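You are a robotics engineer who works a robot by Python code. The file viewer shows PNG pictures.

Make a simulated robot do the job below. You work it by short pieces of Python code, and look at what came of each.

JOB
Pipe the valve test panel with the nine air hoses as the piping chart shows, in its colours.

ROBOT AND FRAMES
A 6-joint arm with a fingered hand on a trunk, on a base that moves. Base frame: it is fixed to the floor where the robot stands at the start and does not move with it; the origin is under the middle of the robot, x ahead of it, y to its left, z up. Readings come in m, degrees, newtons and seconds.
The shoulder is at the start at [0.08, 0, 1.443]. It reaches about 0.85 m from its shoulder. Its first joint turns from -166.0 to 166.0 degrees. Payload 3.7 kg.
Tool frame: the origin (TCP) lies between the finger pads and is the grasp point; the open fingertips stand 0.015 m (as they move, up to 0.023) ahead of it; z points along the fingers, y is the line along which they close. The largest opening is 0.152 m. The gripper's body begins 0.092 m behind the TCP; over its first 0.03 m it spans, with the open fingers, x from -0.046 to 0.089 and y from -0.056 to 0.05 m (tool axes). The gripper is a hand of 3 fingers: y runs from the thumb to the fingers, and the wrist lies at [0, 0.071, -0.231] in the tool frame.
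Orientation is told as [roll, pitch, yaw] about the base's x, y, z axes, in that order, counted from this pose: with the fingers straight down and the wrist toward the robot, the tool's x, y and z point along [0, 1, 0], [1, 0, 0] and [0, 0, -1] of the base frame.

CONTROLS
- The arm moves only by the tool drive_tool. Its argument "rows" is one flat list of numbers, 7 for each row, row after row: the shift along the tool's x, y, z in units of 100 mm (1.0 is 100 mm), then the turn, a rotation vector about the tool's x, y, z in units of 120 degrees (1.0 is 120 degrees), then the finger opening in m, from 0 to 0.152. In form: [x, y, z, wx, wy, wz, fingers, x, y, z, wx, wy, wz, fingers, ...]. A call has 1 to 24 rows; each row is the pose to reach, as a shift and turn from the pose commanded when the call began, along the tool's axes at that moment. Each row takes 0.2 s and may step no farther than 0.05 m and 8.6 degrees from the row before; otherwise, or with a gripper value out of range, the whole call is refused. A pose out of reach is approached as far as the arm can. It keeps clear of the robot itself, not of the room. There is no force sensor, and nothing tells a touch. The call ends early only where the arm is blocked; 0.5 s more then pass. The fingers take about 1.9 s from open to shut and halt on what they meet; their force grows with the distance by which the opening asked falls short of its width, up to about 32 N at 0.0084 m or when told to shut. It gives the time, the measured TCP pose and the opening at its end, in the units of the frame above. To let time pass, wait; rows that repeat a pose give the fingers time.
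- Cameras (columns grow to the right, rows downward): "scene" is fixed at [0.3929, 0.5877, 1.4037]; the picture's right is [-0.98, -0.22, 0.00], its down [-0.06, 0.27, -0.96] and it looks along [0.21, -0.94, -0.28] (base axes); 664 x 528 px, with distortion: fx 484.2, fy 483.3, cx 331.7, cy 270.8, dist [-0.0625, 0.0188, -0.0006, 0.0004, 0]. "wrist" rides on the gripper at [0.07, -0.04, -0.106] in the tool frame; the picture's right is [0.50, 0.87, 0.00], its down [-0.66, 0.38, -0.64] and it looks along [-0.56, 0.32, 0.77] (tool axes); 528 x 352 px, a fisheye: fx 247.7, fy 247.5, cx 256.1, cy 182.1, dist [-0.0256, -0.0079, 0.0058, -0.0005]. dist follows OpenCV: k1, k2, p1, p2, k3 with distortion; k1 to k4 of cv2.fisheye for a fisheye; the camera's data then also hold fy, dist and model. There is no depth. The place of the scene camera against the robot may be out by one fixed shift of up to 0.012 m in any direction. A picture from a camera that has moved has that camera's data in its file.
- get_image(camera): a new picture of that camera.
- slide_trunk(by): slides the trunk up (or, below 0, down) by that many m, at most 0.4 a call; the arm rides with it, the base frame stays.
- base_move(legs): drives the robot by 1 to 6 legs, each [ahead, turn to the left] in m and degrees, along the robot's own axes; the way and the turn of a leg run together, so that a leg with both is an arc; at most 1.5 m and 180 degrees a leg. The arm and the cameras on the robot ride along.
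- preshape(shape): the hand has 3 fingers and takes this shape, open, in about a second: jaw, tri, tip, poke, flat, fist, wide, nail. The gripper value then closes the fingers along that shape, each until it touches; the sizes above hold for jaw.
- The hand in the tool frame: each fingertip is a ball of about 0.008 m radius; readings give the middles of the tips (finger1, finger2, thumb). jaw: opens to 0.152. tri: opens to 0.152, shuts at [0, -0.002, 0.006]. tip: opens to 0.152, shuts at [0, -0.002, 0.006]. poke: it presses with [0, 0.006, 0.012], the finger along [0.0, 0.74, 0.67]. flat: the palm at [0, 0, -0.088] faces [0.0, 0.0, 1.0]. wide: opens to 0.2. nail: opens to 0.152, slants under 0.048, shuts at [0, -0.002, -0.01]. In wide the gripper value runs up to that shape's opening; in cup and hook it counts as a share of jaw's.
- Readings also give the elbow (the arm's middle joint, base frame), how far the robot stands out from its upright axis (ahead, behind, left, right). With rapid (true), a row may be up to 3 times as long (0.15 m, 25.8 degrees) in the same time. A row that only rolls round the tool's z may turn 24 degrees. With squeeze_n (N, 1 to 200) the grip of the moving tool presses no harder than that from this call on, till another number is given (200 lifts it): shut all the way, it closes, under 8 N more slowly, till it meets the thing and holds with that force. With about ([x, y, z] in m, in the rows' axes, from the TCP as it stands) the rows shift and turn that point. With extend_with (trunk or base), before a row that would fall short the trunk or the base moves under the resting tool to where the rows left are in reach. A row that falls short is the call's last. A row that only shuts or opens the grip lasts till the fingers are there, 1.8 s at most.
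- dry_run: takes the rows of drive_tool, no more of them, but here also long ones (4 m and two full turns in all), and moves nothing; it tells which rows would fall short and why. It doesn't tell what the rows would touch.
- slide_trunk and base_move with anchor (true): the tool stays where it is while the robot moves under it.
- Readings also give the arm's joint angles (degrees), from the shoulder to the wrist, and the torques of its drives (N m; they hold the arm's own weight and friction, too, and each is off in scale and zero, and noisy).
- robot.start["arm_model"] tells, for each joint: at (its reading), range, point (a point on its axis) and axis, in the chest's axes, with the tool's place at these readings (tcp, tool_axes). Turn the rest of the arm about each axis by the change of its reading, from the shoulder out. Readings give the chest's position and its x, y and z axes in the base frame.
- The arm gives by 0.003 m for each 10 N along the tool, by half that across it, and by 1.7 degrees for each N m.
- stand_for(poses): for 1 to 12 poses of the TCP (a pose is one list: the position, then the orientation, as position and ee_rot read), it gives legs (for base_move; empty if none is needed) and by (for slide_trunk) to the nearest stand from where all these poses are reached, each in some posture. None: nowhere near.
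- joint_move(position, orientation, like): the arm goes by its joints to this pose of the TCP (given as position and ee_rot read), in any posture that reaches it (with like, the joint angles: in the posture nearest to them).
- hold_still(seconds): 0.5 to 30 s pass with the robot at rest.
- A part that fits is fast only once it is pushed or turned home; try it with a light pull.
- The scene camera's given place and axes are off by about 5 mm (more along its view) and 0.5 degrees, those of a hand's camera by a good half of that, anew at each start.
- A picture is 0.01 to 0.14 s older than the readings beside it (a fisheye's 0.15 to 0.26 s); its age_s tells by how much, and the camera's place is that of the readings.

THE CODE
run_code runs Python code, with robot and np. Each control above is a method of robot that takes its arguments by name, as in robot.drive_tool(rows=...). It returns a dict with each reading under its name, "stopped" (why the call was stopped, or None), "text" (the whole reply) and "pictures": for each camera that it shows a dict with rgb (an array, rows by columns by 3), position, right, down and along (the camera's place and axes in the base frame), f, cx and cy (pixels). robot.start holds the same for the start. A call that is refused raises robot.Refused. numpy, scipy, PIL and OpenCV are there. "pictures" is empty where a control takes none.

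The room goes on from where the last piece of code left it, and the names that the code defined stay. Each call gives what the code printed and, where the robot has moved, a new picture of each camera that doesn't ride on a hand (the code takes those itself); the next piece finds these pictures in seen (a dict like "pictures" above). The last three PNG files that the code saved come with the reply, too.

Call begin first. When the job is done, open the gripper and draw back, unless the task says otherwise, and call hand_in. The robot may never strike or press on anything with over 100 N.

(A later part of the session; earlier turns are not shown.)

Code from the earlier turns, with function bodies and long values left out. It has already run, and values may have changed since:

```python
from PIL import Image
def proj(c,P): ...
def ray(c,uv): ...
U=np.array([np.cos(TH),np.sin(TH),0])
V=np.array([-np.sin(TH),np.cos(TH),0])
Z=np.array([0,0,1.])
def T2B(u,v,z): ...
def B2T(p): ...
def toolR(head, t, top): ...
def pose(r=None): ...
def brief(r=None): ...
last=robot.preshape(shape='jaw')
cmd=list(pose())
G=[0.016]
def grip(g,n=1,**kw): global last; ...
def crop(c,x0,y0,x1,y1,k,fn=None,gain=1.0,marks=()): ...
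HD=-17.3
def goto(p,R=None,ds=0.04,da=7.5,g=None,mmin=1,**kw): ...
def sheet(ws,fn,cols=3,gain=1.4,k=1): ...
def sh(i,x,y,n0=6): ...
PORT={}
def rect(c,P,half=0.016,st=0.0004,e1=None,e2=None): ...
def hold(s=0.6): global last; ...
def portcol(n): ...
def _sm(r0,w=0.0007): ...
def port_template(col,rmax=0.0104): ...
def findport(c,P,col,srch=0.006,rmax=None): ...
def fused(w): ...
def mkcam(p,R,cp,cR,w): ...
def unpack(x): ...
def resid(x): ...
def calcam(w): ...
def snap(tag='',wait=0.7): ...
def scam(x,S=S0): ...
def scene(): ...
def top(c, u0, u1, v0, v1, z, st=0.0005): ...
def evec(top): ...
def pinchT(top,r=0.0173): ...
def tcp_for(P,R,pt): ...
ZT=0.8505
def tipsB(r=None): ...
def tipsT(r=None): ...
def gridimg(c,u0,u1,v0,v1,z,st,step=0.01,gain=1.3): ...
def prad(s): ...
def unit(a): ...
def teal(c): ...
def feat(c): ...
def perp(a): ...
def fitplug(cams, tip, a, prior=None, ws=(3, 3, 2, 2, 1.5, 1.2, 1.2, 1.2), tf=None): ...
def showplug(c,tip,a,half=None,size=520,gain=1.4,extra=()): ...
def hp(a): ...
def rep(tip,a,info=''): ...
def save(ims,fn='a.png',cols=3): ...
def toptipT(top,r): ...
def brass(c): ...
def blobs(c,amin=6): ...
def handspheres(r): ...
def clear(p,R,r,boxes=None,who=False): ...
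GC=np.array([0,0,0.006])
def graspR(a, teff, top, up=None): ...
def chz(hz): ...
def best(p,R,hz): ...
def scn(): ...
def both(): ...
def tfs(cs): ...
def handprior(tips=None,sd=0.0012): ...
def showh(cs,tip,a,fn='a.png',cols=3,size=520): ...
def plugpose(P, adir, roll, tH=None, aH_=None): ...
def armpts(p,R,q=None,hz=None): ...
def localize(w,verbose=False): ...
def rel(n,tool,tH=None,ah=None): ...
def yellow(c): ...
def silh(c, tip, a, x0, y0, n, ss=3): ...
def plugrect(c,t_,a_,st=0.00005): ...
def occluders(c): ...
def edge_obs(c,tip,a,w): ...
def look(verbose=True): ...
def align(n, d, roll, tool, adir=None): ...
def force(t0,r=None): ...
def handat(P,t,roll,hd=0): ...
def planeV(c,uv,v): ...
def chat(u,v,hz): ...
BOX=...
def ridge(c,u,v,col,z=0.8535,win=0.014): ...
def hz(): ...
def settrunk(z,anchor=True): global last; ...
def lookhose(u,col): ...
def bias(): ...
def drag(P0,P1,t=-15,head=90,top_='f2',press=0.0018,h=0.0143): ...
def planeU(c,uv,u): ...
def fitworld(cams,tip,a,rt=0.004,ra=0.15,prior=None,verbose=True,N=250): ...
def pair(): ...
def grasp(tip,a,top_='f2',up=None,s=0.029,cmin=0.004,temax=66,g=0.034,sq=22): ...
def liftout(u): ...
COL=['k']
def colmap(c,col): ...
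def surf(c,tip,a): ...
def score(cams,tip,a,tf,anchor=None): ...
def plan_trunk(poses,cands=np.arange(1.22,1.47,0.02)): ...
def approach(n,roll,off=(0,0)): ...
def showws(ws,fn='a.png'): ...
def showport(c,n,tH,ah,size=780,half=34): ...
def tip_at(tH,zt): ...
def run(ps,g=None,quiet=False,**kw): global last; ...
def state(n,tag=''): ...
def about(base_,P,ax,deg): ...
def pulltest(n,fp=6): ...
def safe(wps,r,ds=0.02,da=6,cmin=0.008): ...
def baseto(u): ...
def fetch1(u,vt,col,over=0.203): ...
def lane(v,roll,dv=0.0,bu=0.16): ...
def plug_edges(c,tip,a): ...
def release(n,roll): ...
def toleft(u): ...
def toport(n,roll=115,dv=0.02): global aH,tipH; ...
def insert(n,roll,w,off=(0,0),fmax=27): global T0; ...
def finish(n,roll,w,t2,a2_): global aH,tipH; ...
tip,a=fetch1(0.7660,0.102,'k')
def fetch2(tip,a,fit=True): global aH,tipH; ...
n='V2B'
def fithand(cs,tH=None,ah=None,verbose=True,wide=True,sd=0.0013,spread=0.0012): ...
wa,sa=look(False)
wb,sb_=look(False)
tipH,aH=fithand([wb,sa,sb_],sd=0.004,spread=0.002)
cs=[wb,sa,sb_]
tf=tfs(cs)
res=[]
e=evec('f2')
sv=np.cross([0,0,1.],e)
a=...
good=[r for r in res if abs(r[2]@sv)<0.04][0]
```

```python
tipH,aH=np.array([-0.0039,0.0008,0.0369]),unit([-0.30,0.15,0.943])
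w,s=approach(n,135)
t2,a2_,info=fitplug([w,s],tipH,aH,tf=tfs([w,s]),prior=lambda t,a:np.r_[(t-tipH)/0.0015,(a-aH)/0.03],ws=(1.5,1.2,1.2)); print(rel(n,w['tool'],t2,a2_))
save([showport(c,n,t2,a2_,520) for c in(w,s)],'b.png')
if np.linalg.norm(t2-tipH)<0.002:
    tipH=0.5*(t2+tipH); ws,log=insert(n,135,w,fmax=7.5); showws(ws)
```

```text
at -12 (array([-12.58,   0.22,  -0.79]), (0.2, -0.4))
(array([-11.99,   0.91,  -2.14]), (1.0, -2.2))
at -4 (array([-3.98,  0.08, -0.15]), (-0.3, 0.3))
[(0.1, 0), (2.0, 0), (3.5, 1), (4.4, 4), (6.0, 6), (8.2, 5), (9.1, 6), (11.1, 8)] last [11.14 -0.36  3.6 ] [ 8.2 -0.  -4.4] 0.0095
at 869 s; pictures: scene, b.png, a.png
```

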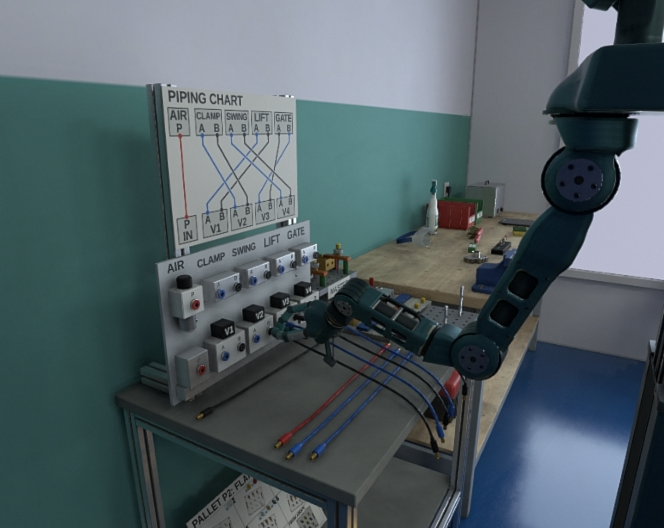

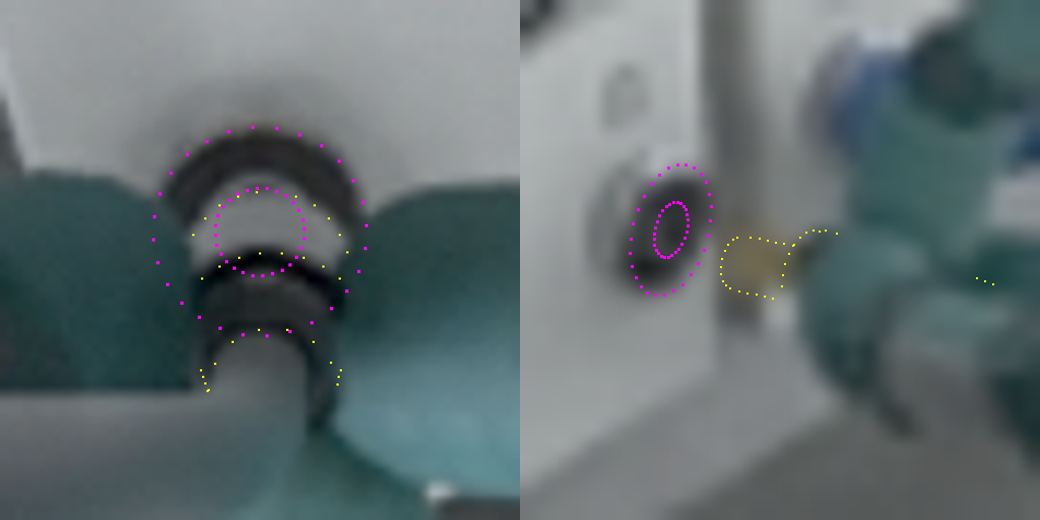

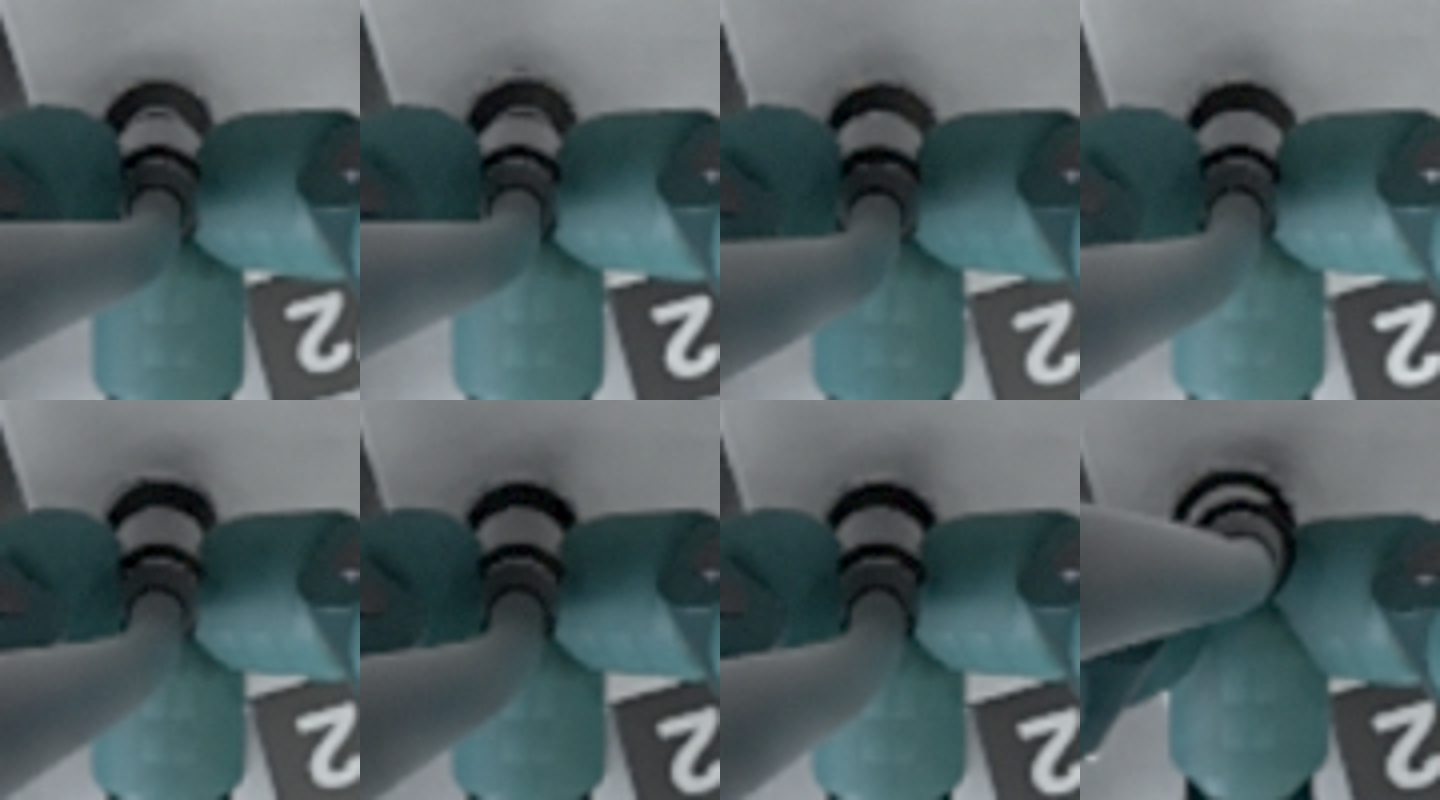

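```python
w,s=look()
print(GC, tipsT(), last['grip_width'], force(T0))
m=proj(s,PORT['V2B'])[0]; mw=proj(w,PORT['V2B'])[0]; print(m,mw)
save([np.array(crop(s,int(m[0])-30,int(m[1])-30,int(m[0])+50,int(m[1])+50,10,None,1.6)),np.array(crop(w,int(mw[0])-80,int(mw[1])-60,int(mw[0])+80,int(mw[1])+100,5,None,1.6))])
```

```text
   loc ['V2A', 'V1A', 'CLAMPA'] [-0.36 -0.17 -0.21] [ 0.02 -0.02  0.02] res 0.05
[0.    0.    0.006] [[  9.5   5.8   4.7]
 [  2.1  -0.7   0. ]
 [  0.3 -11.5   3.7]] 0.0095 [ 7.7982 -0.0272 -4.2131]
[270.8046 330.6529] [252.9973 137.8687]
at 869 s; pictures: scene, a.png
```

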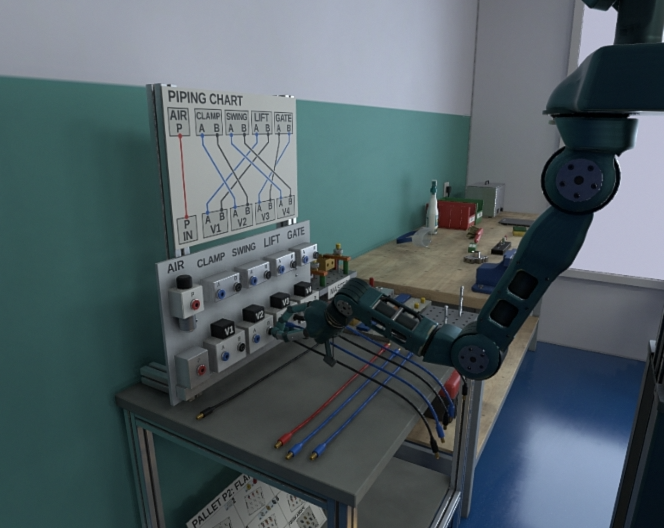

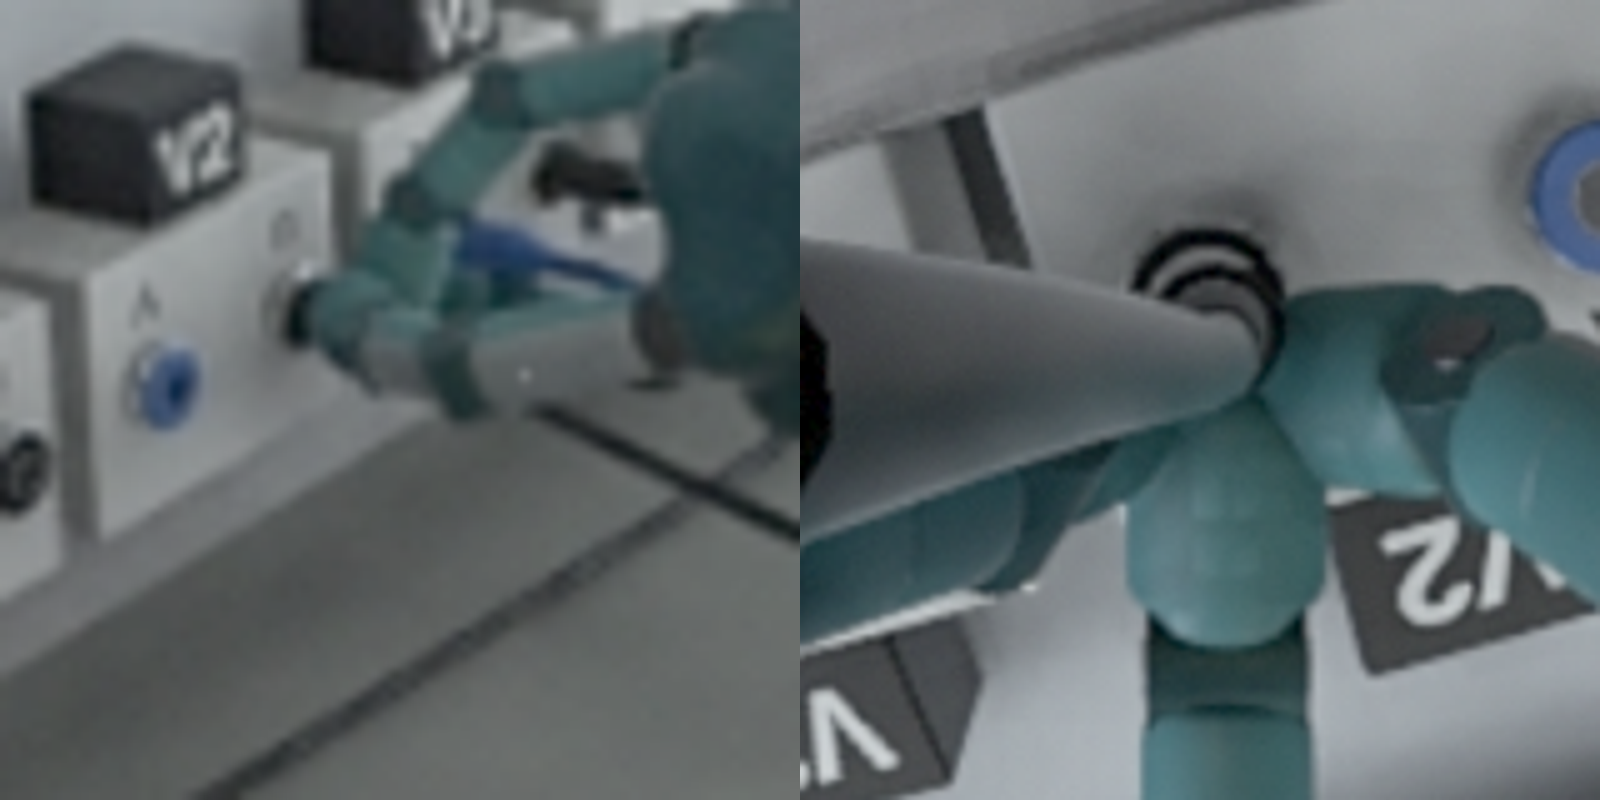

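```python
e=B2T(cmd[0]-pose()[0]); print(e*1000)
goto(cmd[0]-0.004*U,ds=0.002,quiet=True); hold(0.5); print(force(T0))
goto(cmd[0]-0.0015*U,ds=0.002,quiet=True); hold(0.5); print(force(T0),B2T(cmd[0]-pose()[0])*1000)
grip(0.016); grip(0.024); grip(0.036,squeeze_n=200)
w,s=look()
print(force(T0),B2T(cmd[0]-pose()[0])*1000)
P=PORT['V2B']; COL[0]='k'
save([showplug(c,P+0.013*U,U,size=780,gain=1.8) for c in(w,s)])
```

```text
[ 3.2995  0.2938 -2.6192]
[ 2.4876 -0.321  -3.9562]
[-1.9852 -0.1885 -4.6914] [-1.7889  0.3173 -2.8192]
   loc ['V1B', 'V1A', 'IN', 'CLAMPA'] [-0.69 -0.19 -0.39] [-0.   -0.01  0.03] res 0.06
[-0.3248 -0.2177  0.0025] [-0.5602  0.0715  0.8808]
at 876 s; pictures: scene, a.png
```

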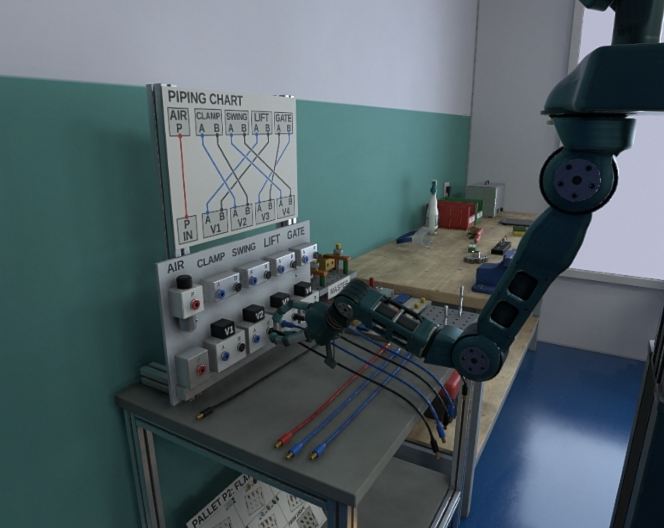

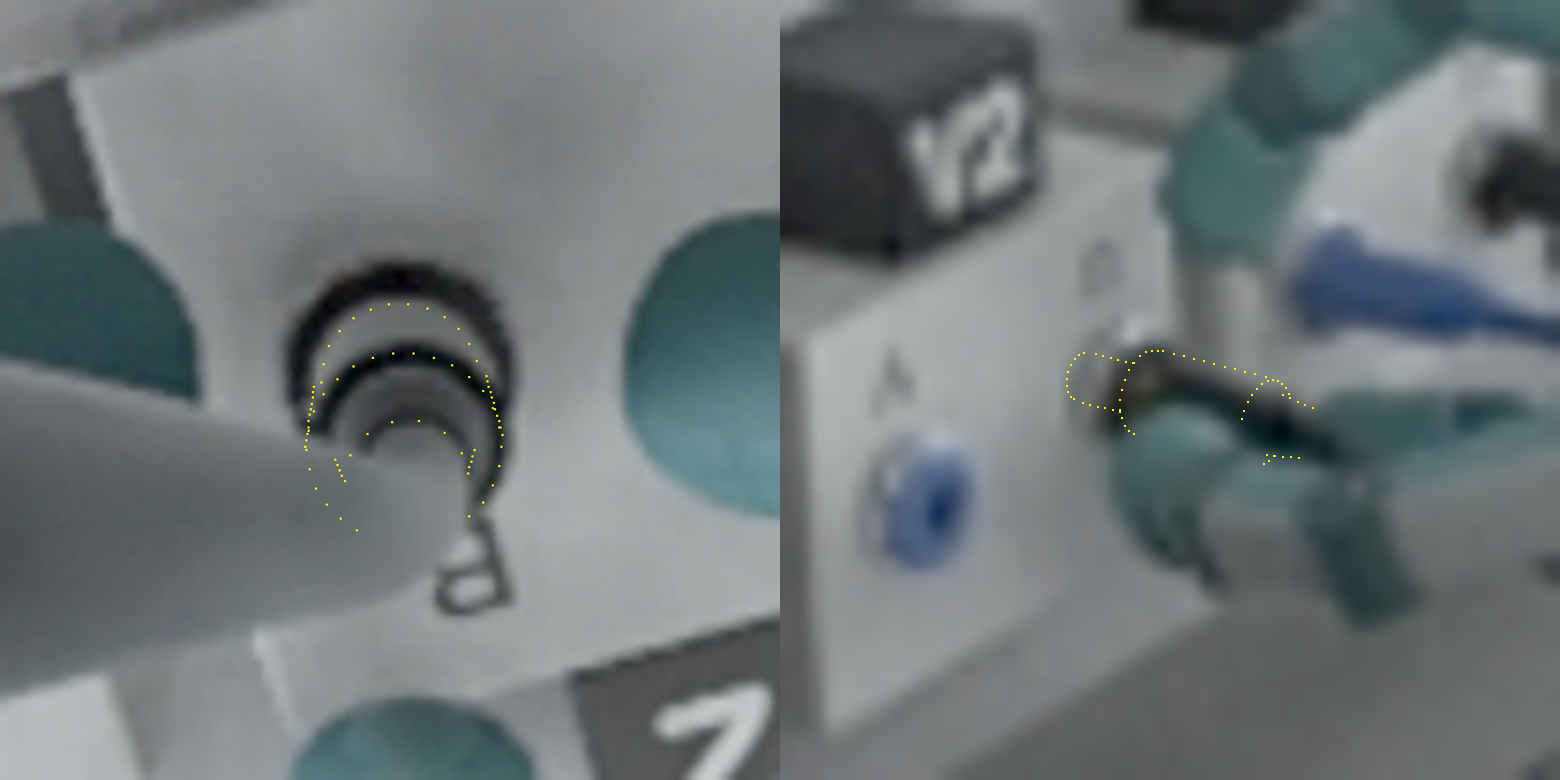

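```python
n='V2B'; P=PORT[n]
# measured tool vs. commanded
def hand_to(Pc,t,roll,tool,**kw):
    p,R=handat(Pc,t,roll); pm,Rm=tool
    return cmd[0]+(p-pm),(R@Rm.T)@cmd[1]
p,R=hand_to(P-0.020*U,80,120,w['tool']); print(clear(p,R,0.026),clear(p+0.008*U,R,0.014))
goto(p,R,ds=0.004,da=4,quiet=True); w,s=look()
p,R=hand_to(P-0.020*U,80,120,w['tool']); goto(p,R,ds=0.004,da=4,quiet=True); w,s=look()
print(B2T(w['tool'][0]+w['tool'][1]@GC-P)*1000)
T0=np.array(last['joint torques'])
tip,a=fitworld([w,s],P+0.009*U,U,rt=0.002,ra=0.05); print(B2T(tip-P)*1000)
im=[showplug(c,tip,a,size=520,gain=1.8) for c in(w,s)]
grip(0.0,squeeze_n=25); w2,s2=look(); print(last['grip_width'],tipsT().round(1).tolist(),force(T0))
save(im+[showplug(w2,tip,a,size=520,gain=1.8)])
```

```text
0.012262963428259952 0.0060899665634958165
   loc ['V1A', 'CLAMPA'] [-0.01 -0.79 -1.41] [ 0.02 -0.   -0.  ] res 0.07
   loc ['V1A', 'CLAMPA'] [-0.26 -0.63 -0.66] [ 0.03 -0.01  0.01] res 0.07
[-19.9035  -0.0102  -0.2009]
   fit 110.5 [ 0.8638 -0.1707  0.9427] (-0.0, -0.4) {'n': [76, 70], 'rms': 0.5841641075348326}
   fit 110.1 [ 0.8638 -0.1706  0.9429] (-0.0, -0.1) {'n': [74, 72], 'rms': 0.5901874418253752}
   fit 109.0 [ 0.8639 -0.1705  0.9427] (0.1, -0.5) {'n': [75, 72], 'rms': 0.5997529434307817}
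[ 7.697   0.8463 -2.0833]
   loc ['V1A', 'CLAMPA'] [-0.19 -1.52 -0.63] [ 0.01 -0.03  0.01] res 0.09
0.0094 [[9.8, 5.8, 5.0], [-10.3, 6.4, 4.5], [-0.1, -11.7, 6.8]] [-0.1334  0.5895 -1.2486]
at 882 s; pictures: scene, a.png
```

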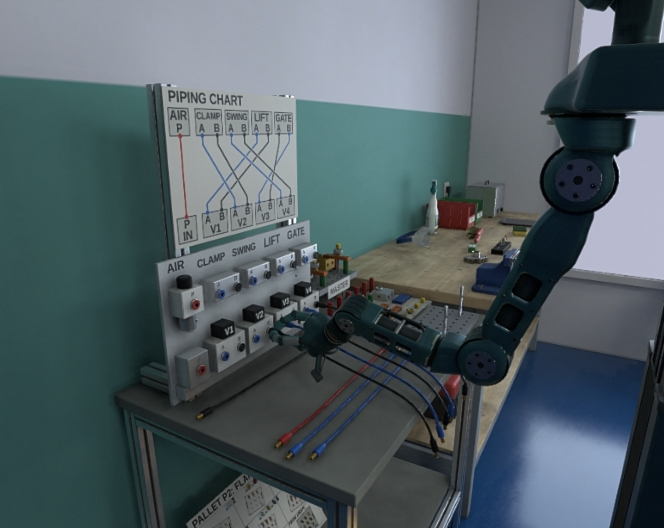

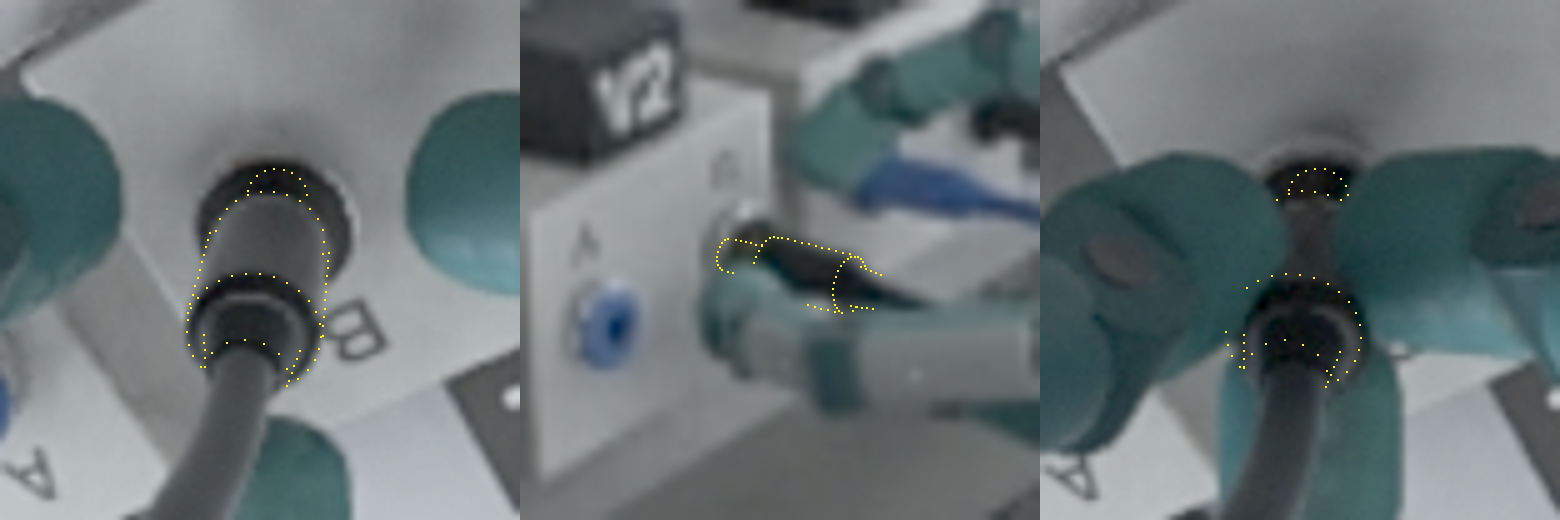

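```python
p,R=w2['tool']; tipH=R.T@(P+0.0077*U-p); aH=R.T@U; print(tipH*1000,aH)
grip(0.0,squeeze_n=32); ws=[w2]; log=[]
for k in range(14):
    goto(cmd[0]+0.002*U,quiet=True); w,r,f=state(n); ws.append(w)
    if f[0]>22 or np.hypot(f[1],f[2])>9: break
showws(ws)
```

```text
[-2.3674  3.5495 32.3423] [-0.09    0.1488  0.9848]
    [8.13 0.06 0.03] (-0.0, 0.0) F [ 2.5  1.2 -1. ] 0.0096
    [ 8.16 -0.02 -0.03] (-0.1, -0.0) F [ 8.1  0.7 -1.9] 0.01
    [ 8.65 -0.16 -0.01] (-0.1, -0.1) F [10.3  0.5 -1.6] 0.0101
    [ 9.35 -0.42  0.07] (-0.1, -0.1) F [10.9  0.1 -0.8] 0.0108
    [10.08 -0.35 -0.05] (-0.1, -0.1) F [13.5  0.4 -1.1] 0.0109
    [13.94 -0.36  0.14] (-0.1, -0.1) F [11.1  0.6 -1. ] 0.011
    [14.53 -0.68 -0.08] (-0.0, -0.1) F [14.6  0.4 -2.1] 0.0114
    [14.69 -0.65 -0.09] (-0.1, -0.1) F [18.4  0.5 -2.3] 0.0115
    [15.28 -0.62  0.04] (0.0, -0.2) F [19.8 -0.1 -2.2] 0.0114
    [15.42 -0.44  0.09] (-0.1, -0.2) F [26.  -0.3 -3. ] 0.0116
at 898 s; pictures: scene, a.png
```

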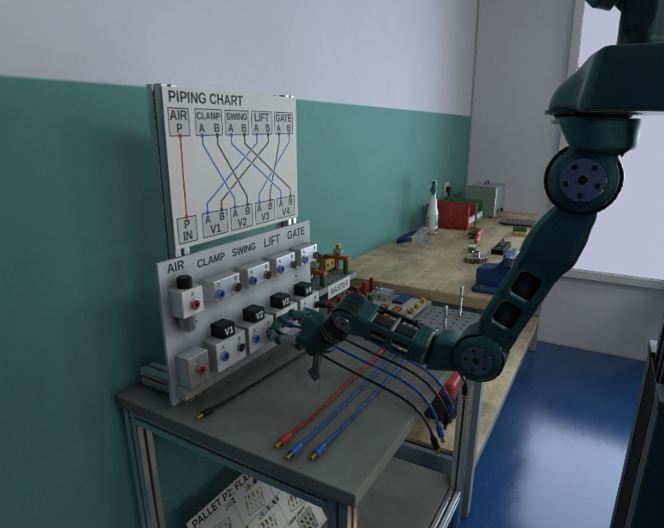

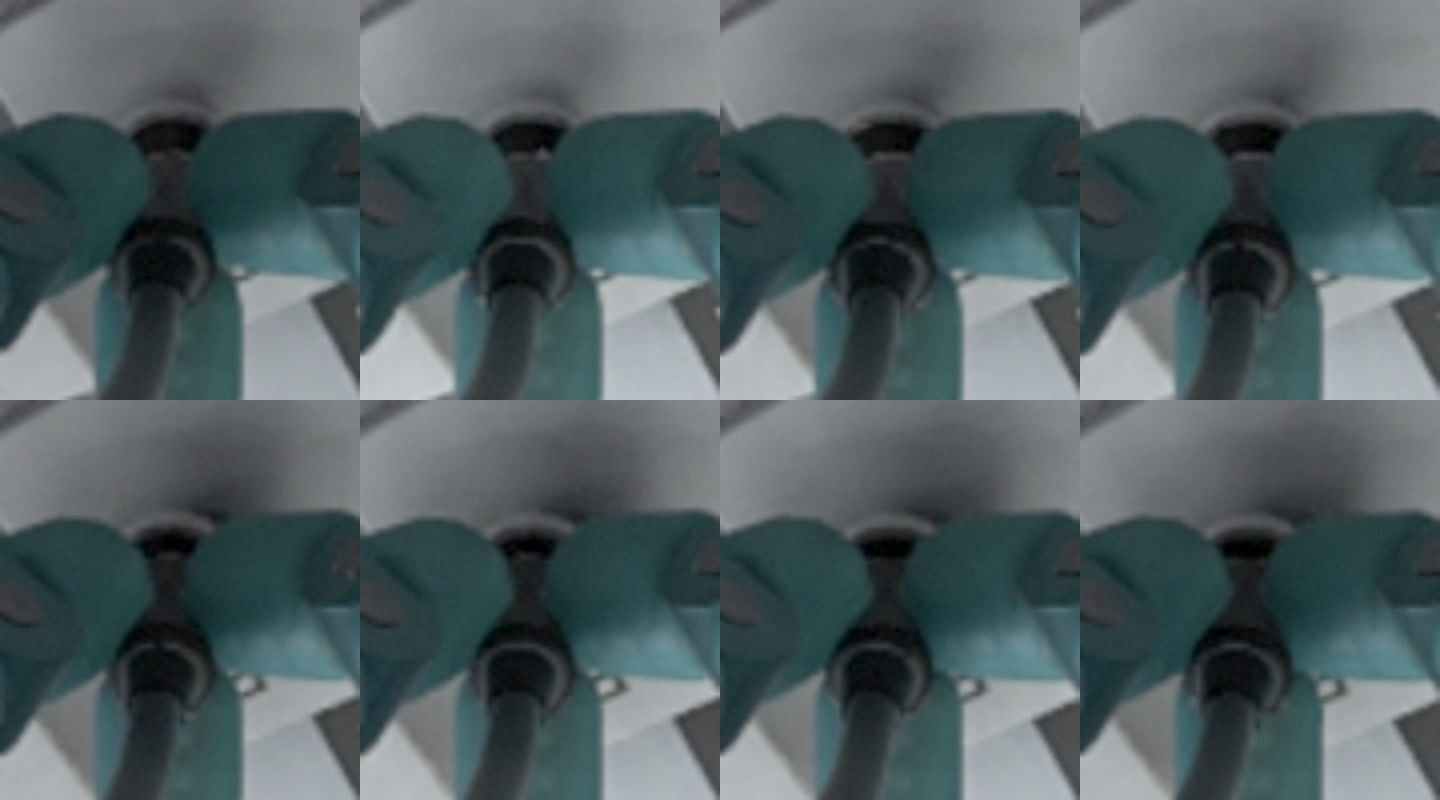

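```python
if pulltest(n): release(n,120)
print(BOX)
```

```text
rest [14.44 -0.42  0.33] (-0.1, -0.0) F [ 6.1  0.7 -1.2] 0.011
   pull [14.08 -0.54  0.38] (-0.0, -0.0) F [-1.2  0.9 -0.1] 0.011
   pull [13.96 -0.43  0.21] (-0.1, 0.0) F [-2.8  1.3 -0.8] 0.0109
   pull [13.82 -0.06  0.39] (-0.1, 0.2) F [-5.4  0.9 -1.2] 0.0107
   pull [12.42 -0.1   0.39] (-0.1, 0.2) F [-8.6  0.8 -0.5] 0.0107
HOLDS
[([0.478, -0.75, 0.82], [1.07, 0.1115, 0.8505]), ([0.862, -0.405, 0.9], [0.95, 0.085, 0.978]), ([0.868, -0.38, 0.978], [0.95, -0.02, 1.01]), ([0.862, -0.405, 1.055], [0.95, 0.085, 1.115]), ([0.9, -0.42, 0.85], [0.95, 0.095, 1.5]), ([0.66, -0.75, 0.85], [0.9, -0.444, 0.863]), ([0.76, -0.75, 0.85], [0.9, -0.455, 0.922]), ([0.5, -0.535, 0.85], [0.53, -0.515, 0.95])]
at 912 s; pictures: scene, c.png
```

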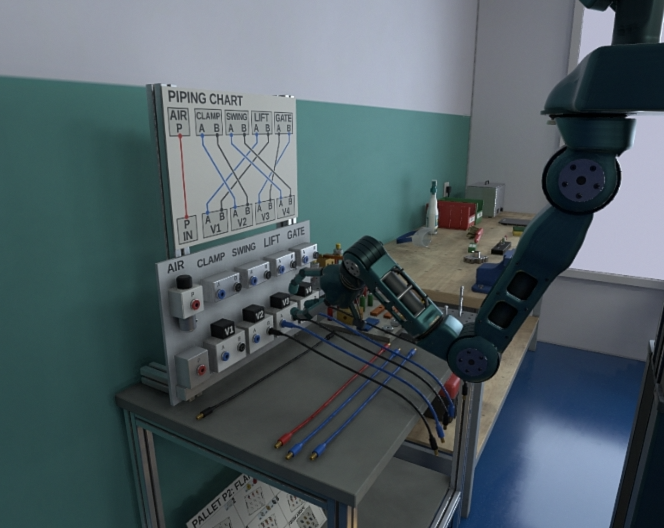

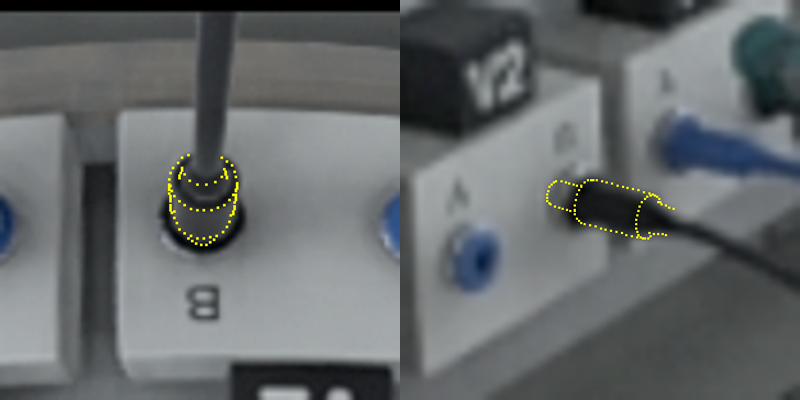

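```python
s=scene()
gridimg(s,0.45,0.92,-0.45,0.14,ZT+0.003,0.0005,0.02,1.6).save('a.png')
brief()
```

```text
t 911.4 stop None T [ 0.77   -0.1721  1.0367] rpy [-58.2, -26.2, 57.6] g 0.0397 q [-5.8, 16.6, 0.0, 116.6, -37.6, -96.0, -51.6]
at 912 s; pictures: a.png
```

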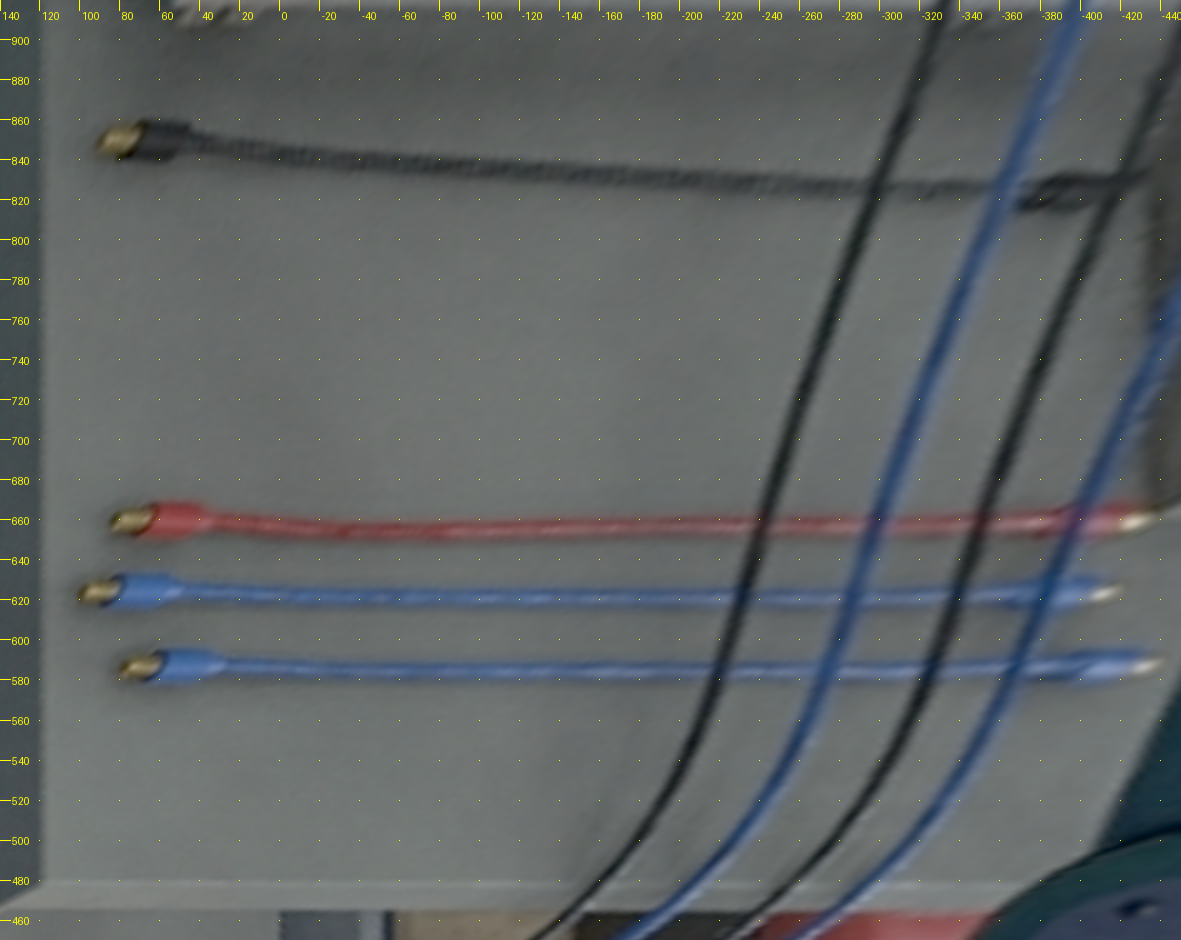

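```python
print(last.keys()); print(last['text'][:1500])
for t in(-4,-6,-8):
  for r in(0.06,0.07,0.08):
    R=toolR(HD,t,'th'); pt=toptipT('th',r)
    out=[]
    for (u,v,z) in[(0.80,-0.04,0.95),(0.82,-0.04,0.872),(0.855,-0.04,0.869),(0.855,-0.04,0.8595),(0.868,0.065,0.876),(0.868,0.065,0.8595)]:
        p=tcp_for(T2B(u,v,z),R,pt); out.append(round(clear(p,R,r,BOX[1:]),4))
    print(t,r,out)
R=toolR(HD,-6,'th'); pt=toptipT('th',0.075)
ps=[(tcp_for(T2B(u,v,z),R,pt),R) for (u,v,z) in[(0.80,-0.04,0.97),(0.86,-0.04,0.86),(0.868,0.065,0.86),(0.73,0.065,0.86)]]
print(plan_trunk(ps,np.arange(1.14,1.47,0.02)),hz())
for p,R in ps: print(best(p,R,1.3))
```

```text
dict_keys(['stopped', 'text', 'clock', 'position', 'ee_rot', 'grip_width', 'shape', 'fingertips', 'joint angles', 'joint torques', 'elbow', 'trunk travel left (down, up)', 'robot x, y, heading', 'stands out', 'chest position', 'chest axes', 'pictures'])
clock: 911.4
position: [0.684, -0.3933, 1.0367]
ee_rot: [-58.2, -26.2, 57.6]
grip_width: 0.0397
shape: jaw
fingertips: [[0.0242, 0.0133, 0.0057], [-0.0245, 0.014, 0.0058], [-0.0002, -0.0286, 0.0053]]
joint angles: [-5.8, 16.6, 0.0, 116.6, -37.6, -96.0, -51.6]
joint torques: [-1.75, 8.09, 0.21, 4.47, -0.43, 0.82, 0.11]
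elbow: [0.3132, -0.2373, 1.0252]
trunk travel left (down, up): [-0.7, 0.14]
robot x, y, heading: [0.1069, -0.189, -16.6]
stands out: [0.639, 0.268, 0.304, 0.304]
chest position: [0.1069, -0.1908, 1.3392]
chest axes: [[0.957, -0.2901, -0.0001], [0.2901, 0.957, 0.0], [0.0001, 0.0, 1.0]]
-4 0.06 [np.float64(0.0379), np.float64(0.0196), np.float64(-0.0139), np.float64(-0.0099), np.float64(-0.0254), np.float64(-0.0189)]
-4 0.07 [np.float64(0.0389), np.float64(0.0218), np.float64(-0.01), np.float64(-0.0066), np.float64(-0.0214), np.float64(-0.0154)]
-4 0.08 [np.float64(0.04), np.float64(0.022), np.float64(-0.0063), np.float64(-0.0011), np.float64(-0.018), np.float64(-0.0099)]
-6 0.06 [np.float64(0.0374), np.float64(0.0187), np.float64(-0.0152), np.float64(-0.0116), np.float64(-0.025), np.float64(-0.0209)]
-6 0.07 [np.float64(0.0384), np.float64(0.0213), np.float64(-0.0101), np.float64(-0.0078), np.float64(-0.0215), np.float64(-0.0171)]
-6 0.08 [np.float64(0.0394), np.float64(0.0216), np.float64(-0.0068), np.float64(-0.0022), np.float64(-0.0183), np.float64(-0.01)]
-8 0.06 [np.float64(0.037), np.float64(0.0179), np.float64(-0.0166), np.float64(-0.0132), np.float64(-0.0262), np.float64(-0.0229)]
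-8 0.07 [np.float64(0.0379), np.float64(0.0208), np.float64(-0.0109), np.float64(-0.0086), np.float64(-0.0226), np.float64(-0.0188)]
-8 0.08 [np.float64(0.0388), np.float64(0.0212), np.float64(-0.0072), np.float64(-0.0032), np.float64(-0.0182), np.float64(-0.0114)]
(np.float64(2.4288307189796683), np.float64(1.32)) 1.3392
[-13, 40, 95, -8, -102, -170]
[-12, 41, 65, -7, -74, -168]
[-22, 51, 45, -14, -66, -155]
[-30, 27, 93, -16, -90, -154]
at 912 s; pictures: none, as the robot has not moved
```

```python
print(robot.start['arm_model'])
for top_ in('th','f1','f2'):
  for hd in(-25,-12,0):
    R=toolR(HD+hd,-5,top_); pt=0.108*evec(top_)+np.array([0,0,-0.009])
    ps=[(tcp_for(T2B(u,v,z),R,pt),R) for (u,v,z) in[(0.80,-0.05,0.97),(0.852,-0.05,0.868),(0.852,-0.05,0.86),(0.76,-0.05,0.86)]]
    m,z=plan_trunk(ps,np.arange(1.14,1.47,0.02))
    print(top_,hd,round(m,1),round(z,2),[best(p,R,z) for p,R in ps[1::2]],[round(clear(p-0.015*R[:,2],R,0.108,BOX[1:]),4) for p,R in ps])
```

```text
{'at': [80.66, 104.11, 0.0, 11.5, -44.49, -115.17, -100.55], 'range': [[-164.0, 164.0], [-66.0, 124.0], [0.0, 0.0], [2.0, 147.0], [-164.0, 164.0], [-115.0, 55.0], [-172.0, 172.0]], 'point': [[0.08, 0.0003, 0.0983], [0.08, 0.0003, 0.0001], [0.0962, -0.0977, 0.025], [0.1324, -0.3178, 0.1173], [0.1471, -0.4073, 0.1219], [0.1732, -0.5656, 0.1989], [0.1282, -0.5656, 0.1453]], 'axis': [[0.0, -0.0002, -1.0], [-0.9867, -0.1624, 0.0001], [0.0, 0.0, 0.0], [-0.9867, -0.1624, 0.0001], [0.1464, -0.8897, 0.4325], [-0.7531, 0.1832, 0.6319], [-0.6428, -0.0002, -0.766]], 'slides': [False, False, False, False, False, False, False], 'tcp': [0.1025, -0.5657, -0.0317], 'tool_axes': [[0.0, 1.0, -0.0003], [1.0, 0.0, 0.0], [0.0, -0.0003, -1.0]]}
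th -25 17.7 1.36 [[-19, 37, 59, -25, -72, -133], [-23, 20, 87, -26, -83, -134]] [np.float64(0.0454), np.float64(-0.0011), np.float64(0.0056), np.float64(0.0851)]
th -12 17.9 1.4 [[-16, 33, 59, -18, -61, -147], [-19, 16, 85, -19, -71, -147]] [np.float64(0.0448), np.float64(-0.0013), np.float64(0.0056), np.float64(0.0844)]
th 0 5.6 1.46 [[-12, 33, 44, -10, -44, -162], [-15, 14, 75, -11, -55, -161]] [np.float64(0.0445), np.float64(-0.0014), np.float64(0.0056), np.float64(0.0842)]
f1 -25 1.3 1.34 [[-7, 50, 36, 43, -89, 92], [-8, 28, 77, 44, -102, 106]] [np.float64(0.0454), np.float64(-0.0011), np.float64(0.0056), np.float64(0.0851)]
f1 -12 -999 1.14 [None, None] [np.float64(0.0448), np.float64(-0.0013), np.float64(0.0056), np.float64(0.0844)]
f1 0 -999 1.14 [None, None] [np.float64(0.0445), np.float64(-0.0014), np.float64(0.0056), np.float64(0.0842)]
f2 -25 -999 1.14 [None, None] [np.float64(0.0454), np.float64(-0.0172), np.float64(-0.0172), np.float64(0.0748)]
f2 -12 -999 1.14 [None, None] [np.float64(0.0448), np.float64(-0.0013), np.float64(-0.0003), np.float64(0.0844)]
f2 0 -999 1.14 [None, None] [np.float64(0.0445), np.float64(-0.0014), np.float64(0.0056), np.float64(0.0842)]
at 912 s; pictures: none, as the robot has not moved
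```

```python
safe([handat(T2B(0.72,-0.10,1.05),50,170,0),handat(T2B(0.69,-0.02,1.03),25,215,-5),handat(T2B(0.68,0.0,0.97),-5,270,-15)],0.028); brief()
settrunk(1.38)
last=robot.preshape(shape='wide'); G[0]=0.2; hold(1.0); print(last['grip_width'],tipsT())
w,s=pair(); 
save([np.array(crop(s,200,200,440,460,4,None,1.5))]); Image.fromarray(w['rgb']).resize((1056,704)).save('b.png')
print([B2T(t) for t in tipsB()])
```

```text
t 916.4 stop None T [ 0.6805 -0.001   0.9753] rpy [-0.3, -5.2, 148.0] g 0.0397 q [-21.8, 30.7, 0.0, 100.7, -20.4, -101.4, -152.3]
0.1994 [[  93.9   55.2   -8.7]
 [ -94.    53.8   -8.9]
 [   0.2 -108.7  -10.6]]
[array([ 0.604 , -0.0776,  0.9883]), array([0.6534, 0.1036, 0.9897]), array([ 0.786 , -0.0288,  0.9769])]
at 921 s; pictures: scene, a.png, b.png
```

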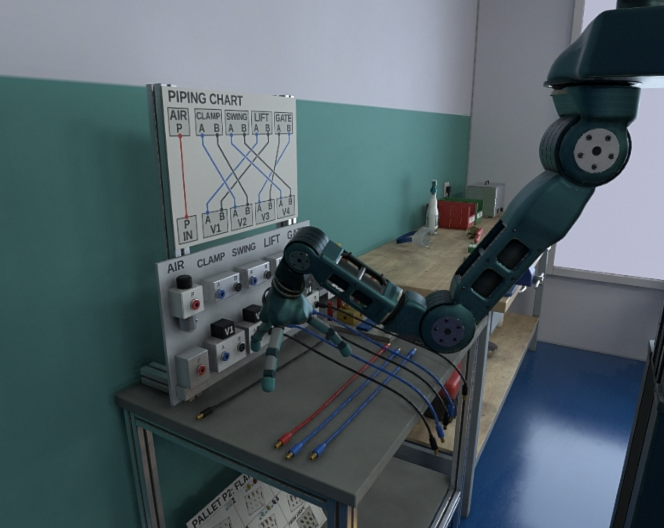

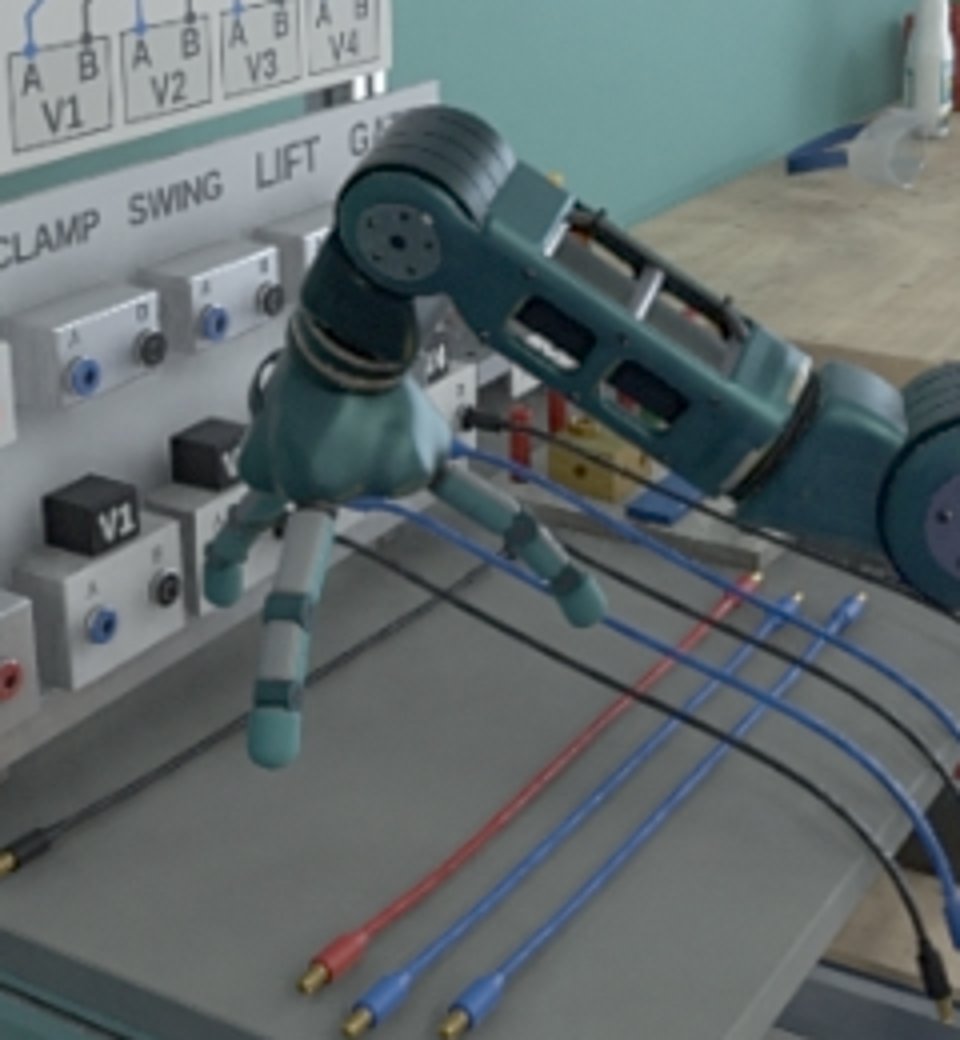

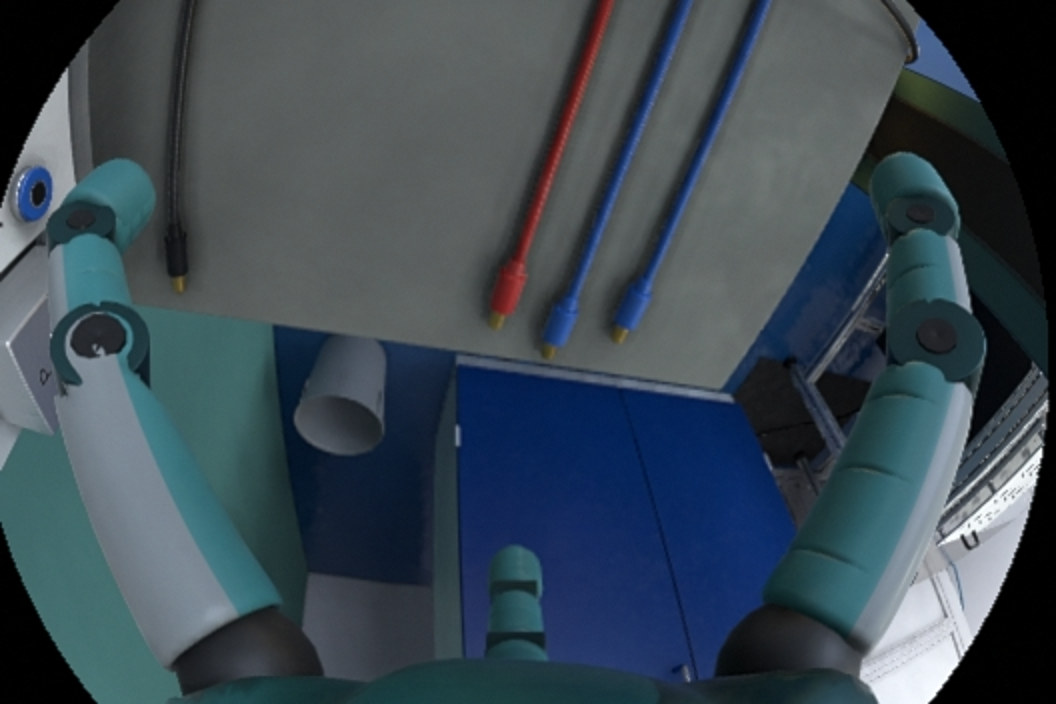

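```python
p,R=w['tool']
for px in[(80,218),(100,335)]:
    d=ray(w,np.array(px)/2-0.25); d=np.array(d).reshape(-1)[:3]; o=R.T@(w['position']-p); d=R.T@d
    print(o+d*(0.009-o[0])/d[0])
```

```text
[ 0.009  -0.3621 -0.6992]
[ 0.009  -0.3621 -0.6992]
at 921 s; pictures: none, as the robot has not moved
```

```python
for px in[(80,218),(100,335),(122,180)]:
    o,d=ray(w,np.array(px)/2-0.25); o=R.T@(o-p); d=R.T@d
    print(o+d*(0.009-o[0])/d[0],o+d*(0.0-o[0])/d[0])
print([ridge(w,0.84,v,'k') for v in(0.03,0.0,-0.03,-0.06,-0.09)])
```

```text
[ 0.009  -0.1032 -0.0335] [ 0.     -0.1128 -0.0232]
[ 0.009  -0.0781 -0.0565] [ 0.     -0.084  -0.0496]
[ 0.009  -0.1054 -0.0158] [ 0.     -0.1153 -0.0027]
[(np.float64(0.8488749999999999), 11.513304924242425), (np.float64(0.846125), 16.665293560606056), (np.float64(0.843625), 19.708854166666665), (np.float64(0.8418749999999999), 18.023235402808574), (np.float64(0.849375), 0.0)]
at 921 s; pictures: none, as the robot has not moved
```

```python
R=toolR(HD-15,-5,'th'); pt=np.array([0.0002,-0.1087,-0.0106])
def th(u,v,z): return tcp_for(T2B(u,v,z),R,pt)
goto(th(0.80,-0.05,0.93),R,ds=0.015,quiet=True)
goto(th(0.815,-0.05,0.872),R,ds=0.012,quiet=True); b=bias(); T0=np.array(last['joint torques']); print(B2T(b)*1000)
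goto(th(0.853,-0.05,0.868)+b,R,ds=0.006,quiet=True); w0=snap(); print([B2T(t) for t in tipsB()],force(T0))
goto(th(0.854,-0.05,0.8595)+b,R,ds=0.003,quiet=True); w1,s1=pair(); print([B2T(t) for t in tipsB()],force(T0))
save([np.array(crop(x,0,20,160,200,4,None,1.5)) for x in(w0,w1)]+[np.array(crop(s1,200,330,280,420,8,None,1.6))])
```

```text
[1.1325 0.5907 0.7142]
[array([ 0.6724, -0.0982,  0.8812]), array([0.722, 0.083, 0.88 ]), array([ 0.8544, -0.0497,  0.8682])] [-0.2303 -0.027   1.535 ]
[array([ 0.6727, -0.0986,  0.8728]), array([0.7223, 0.0827, 0.8716]), array([ 0.8547, -0.05  ,  0.8598])] [-0.0419  0.0847  1.0563]
at 929 s; pictures: scene, a.png
```

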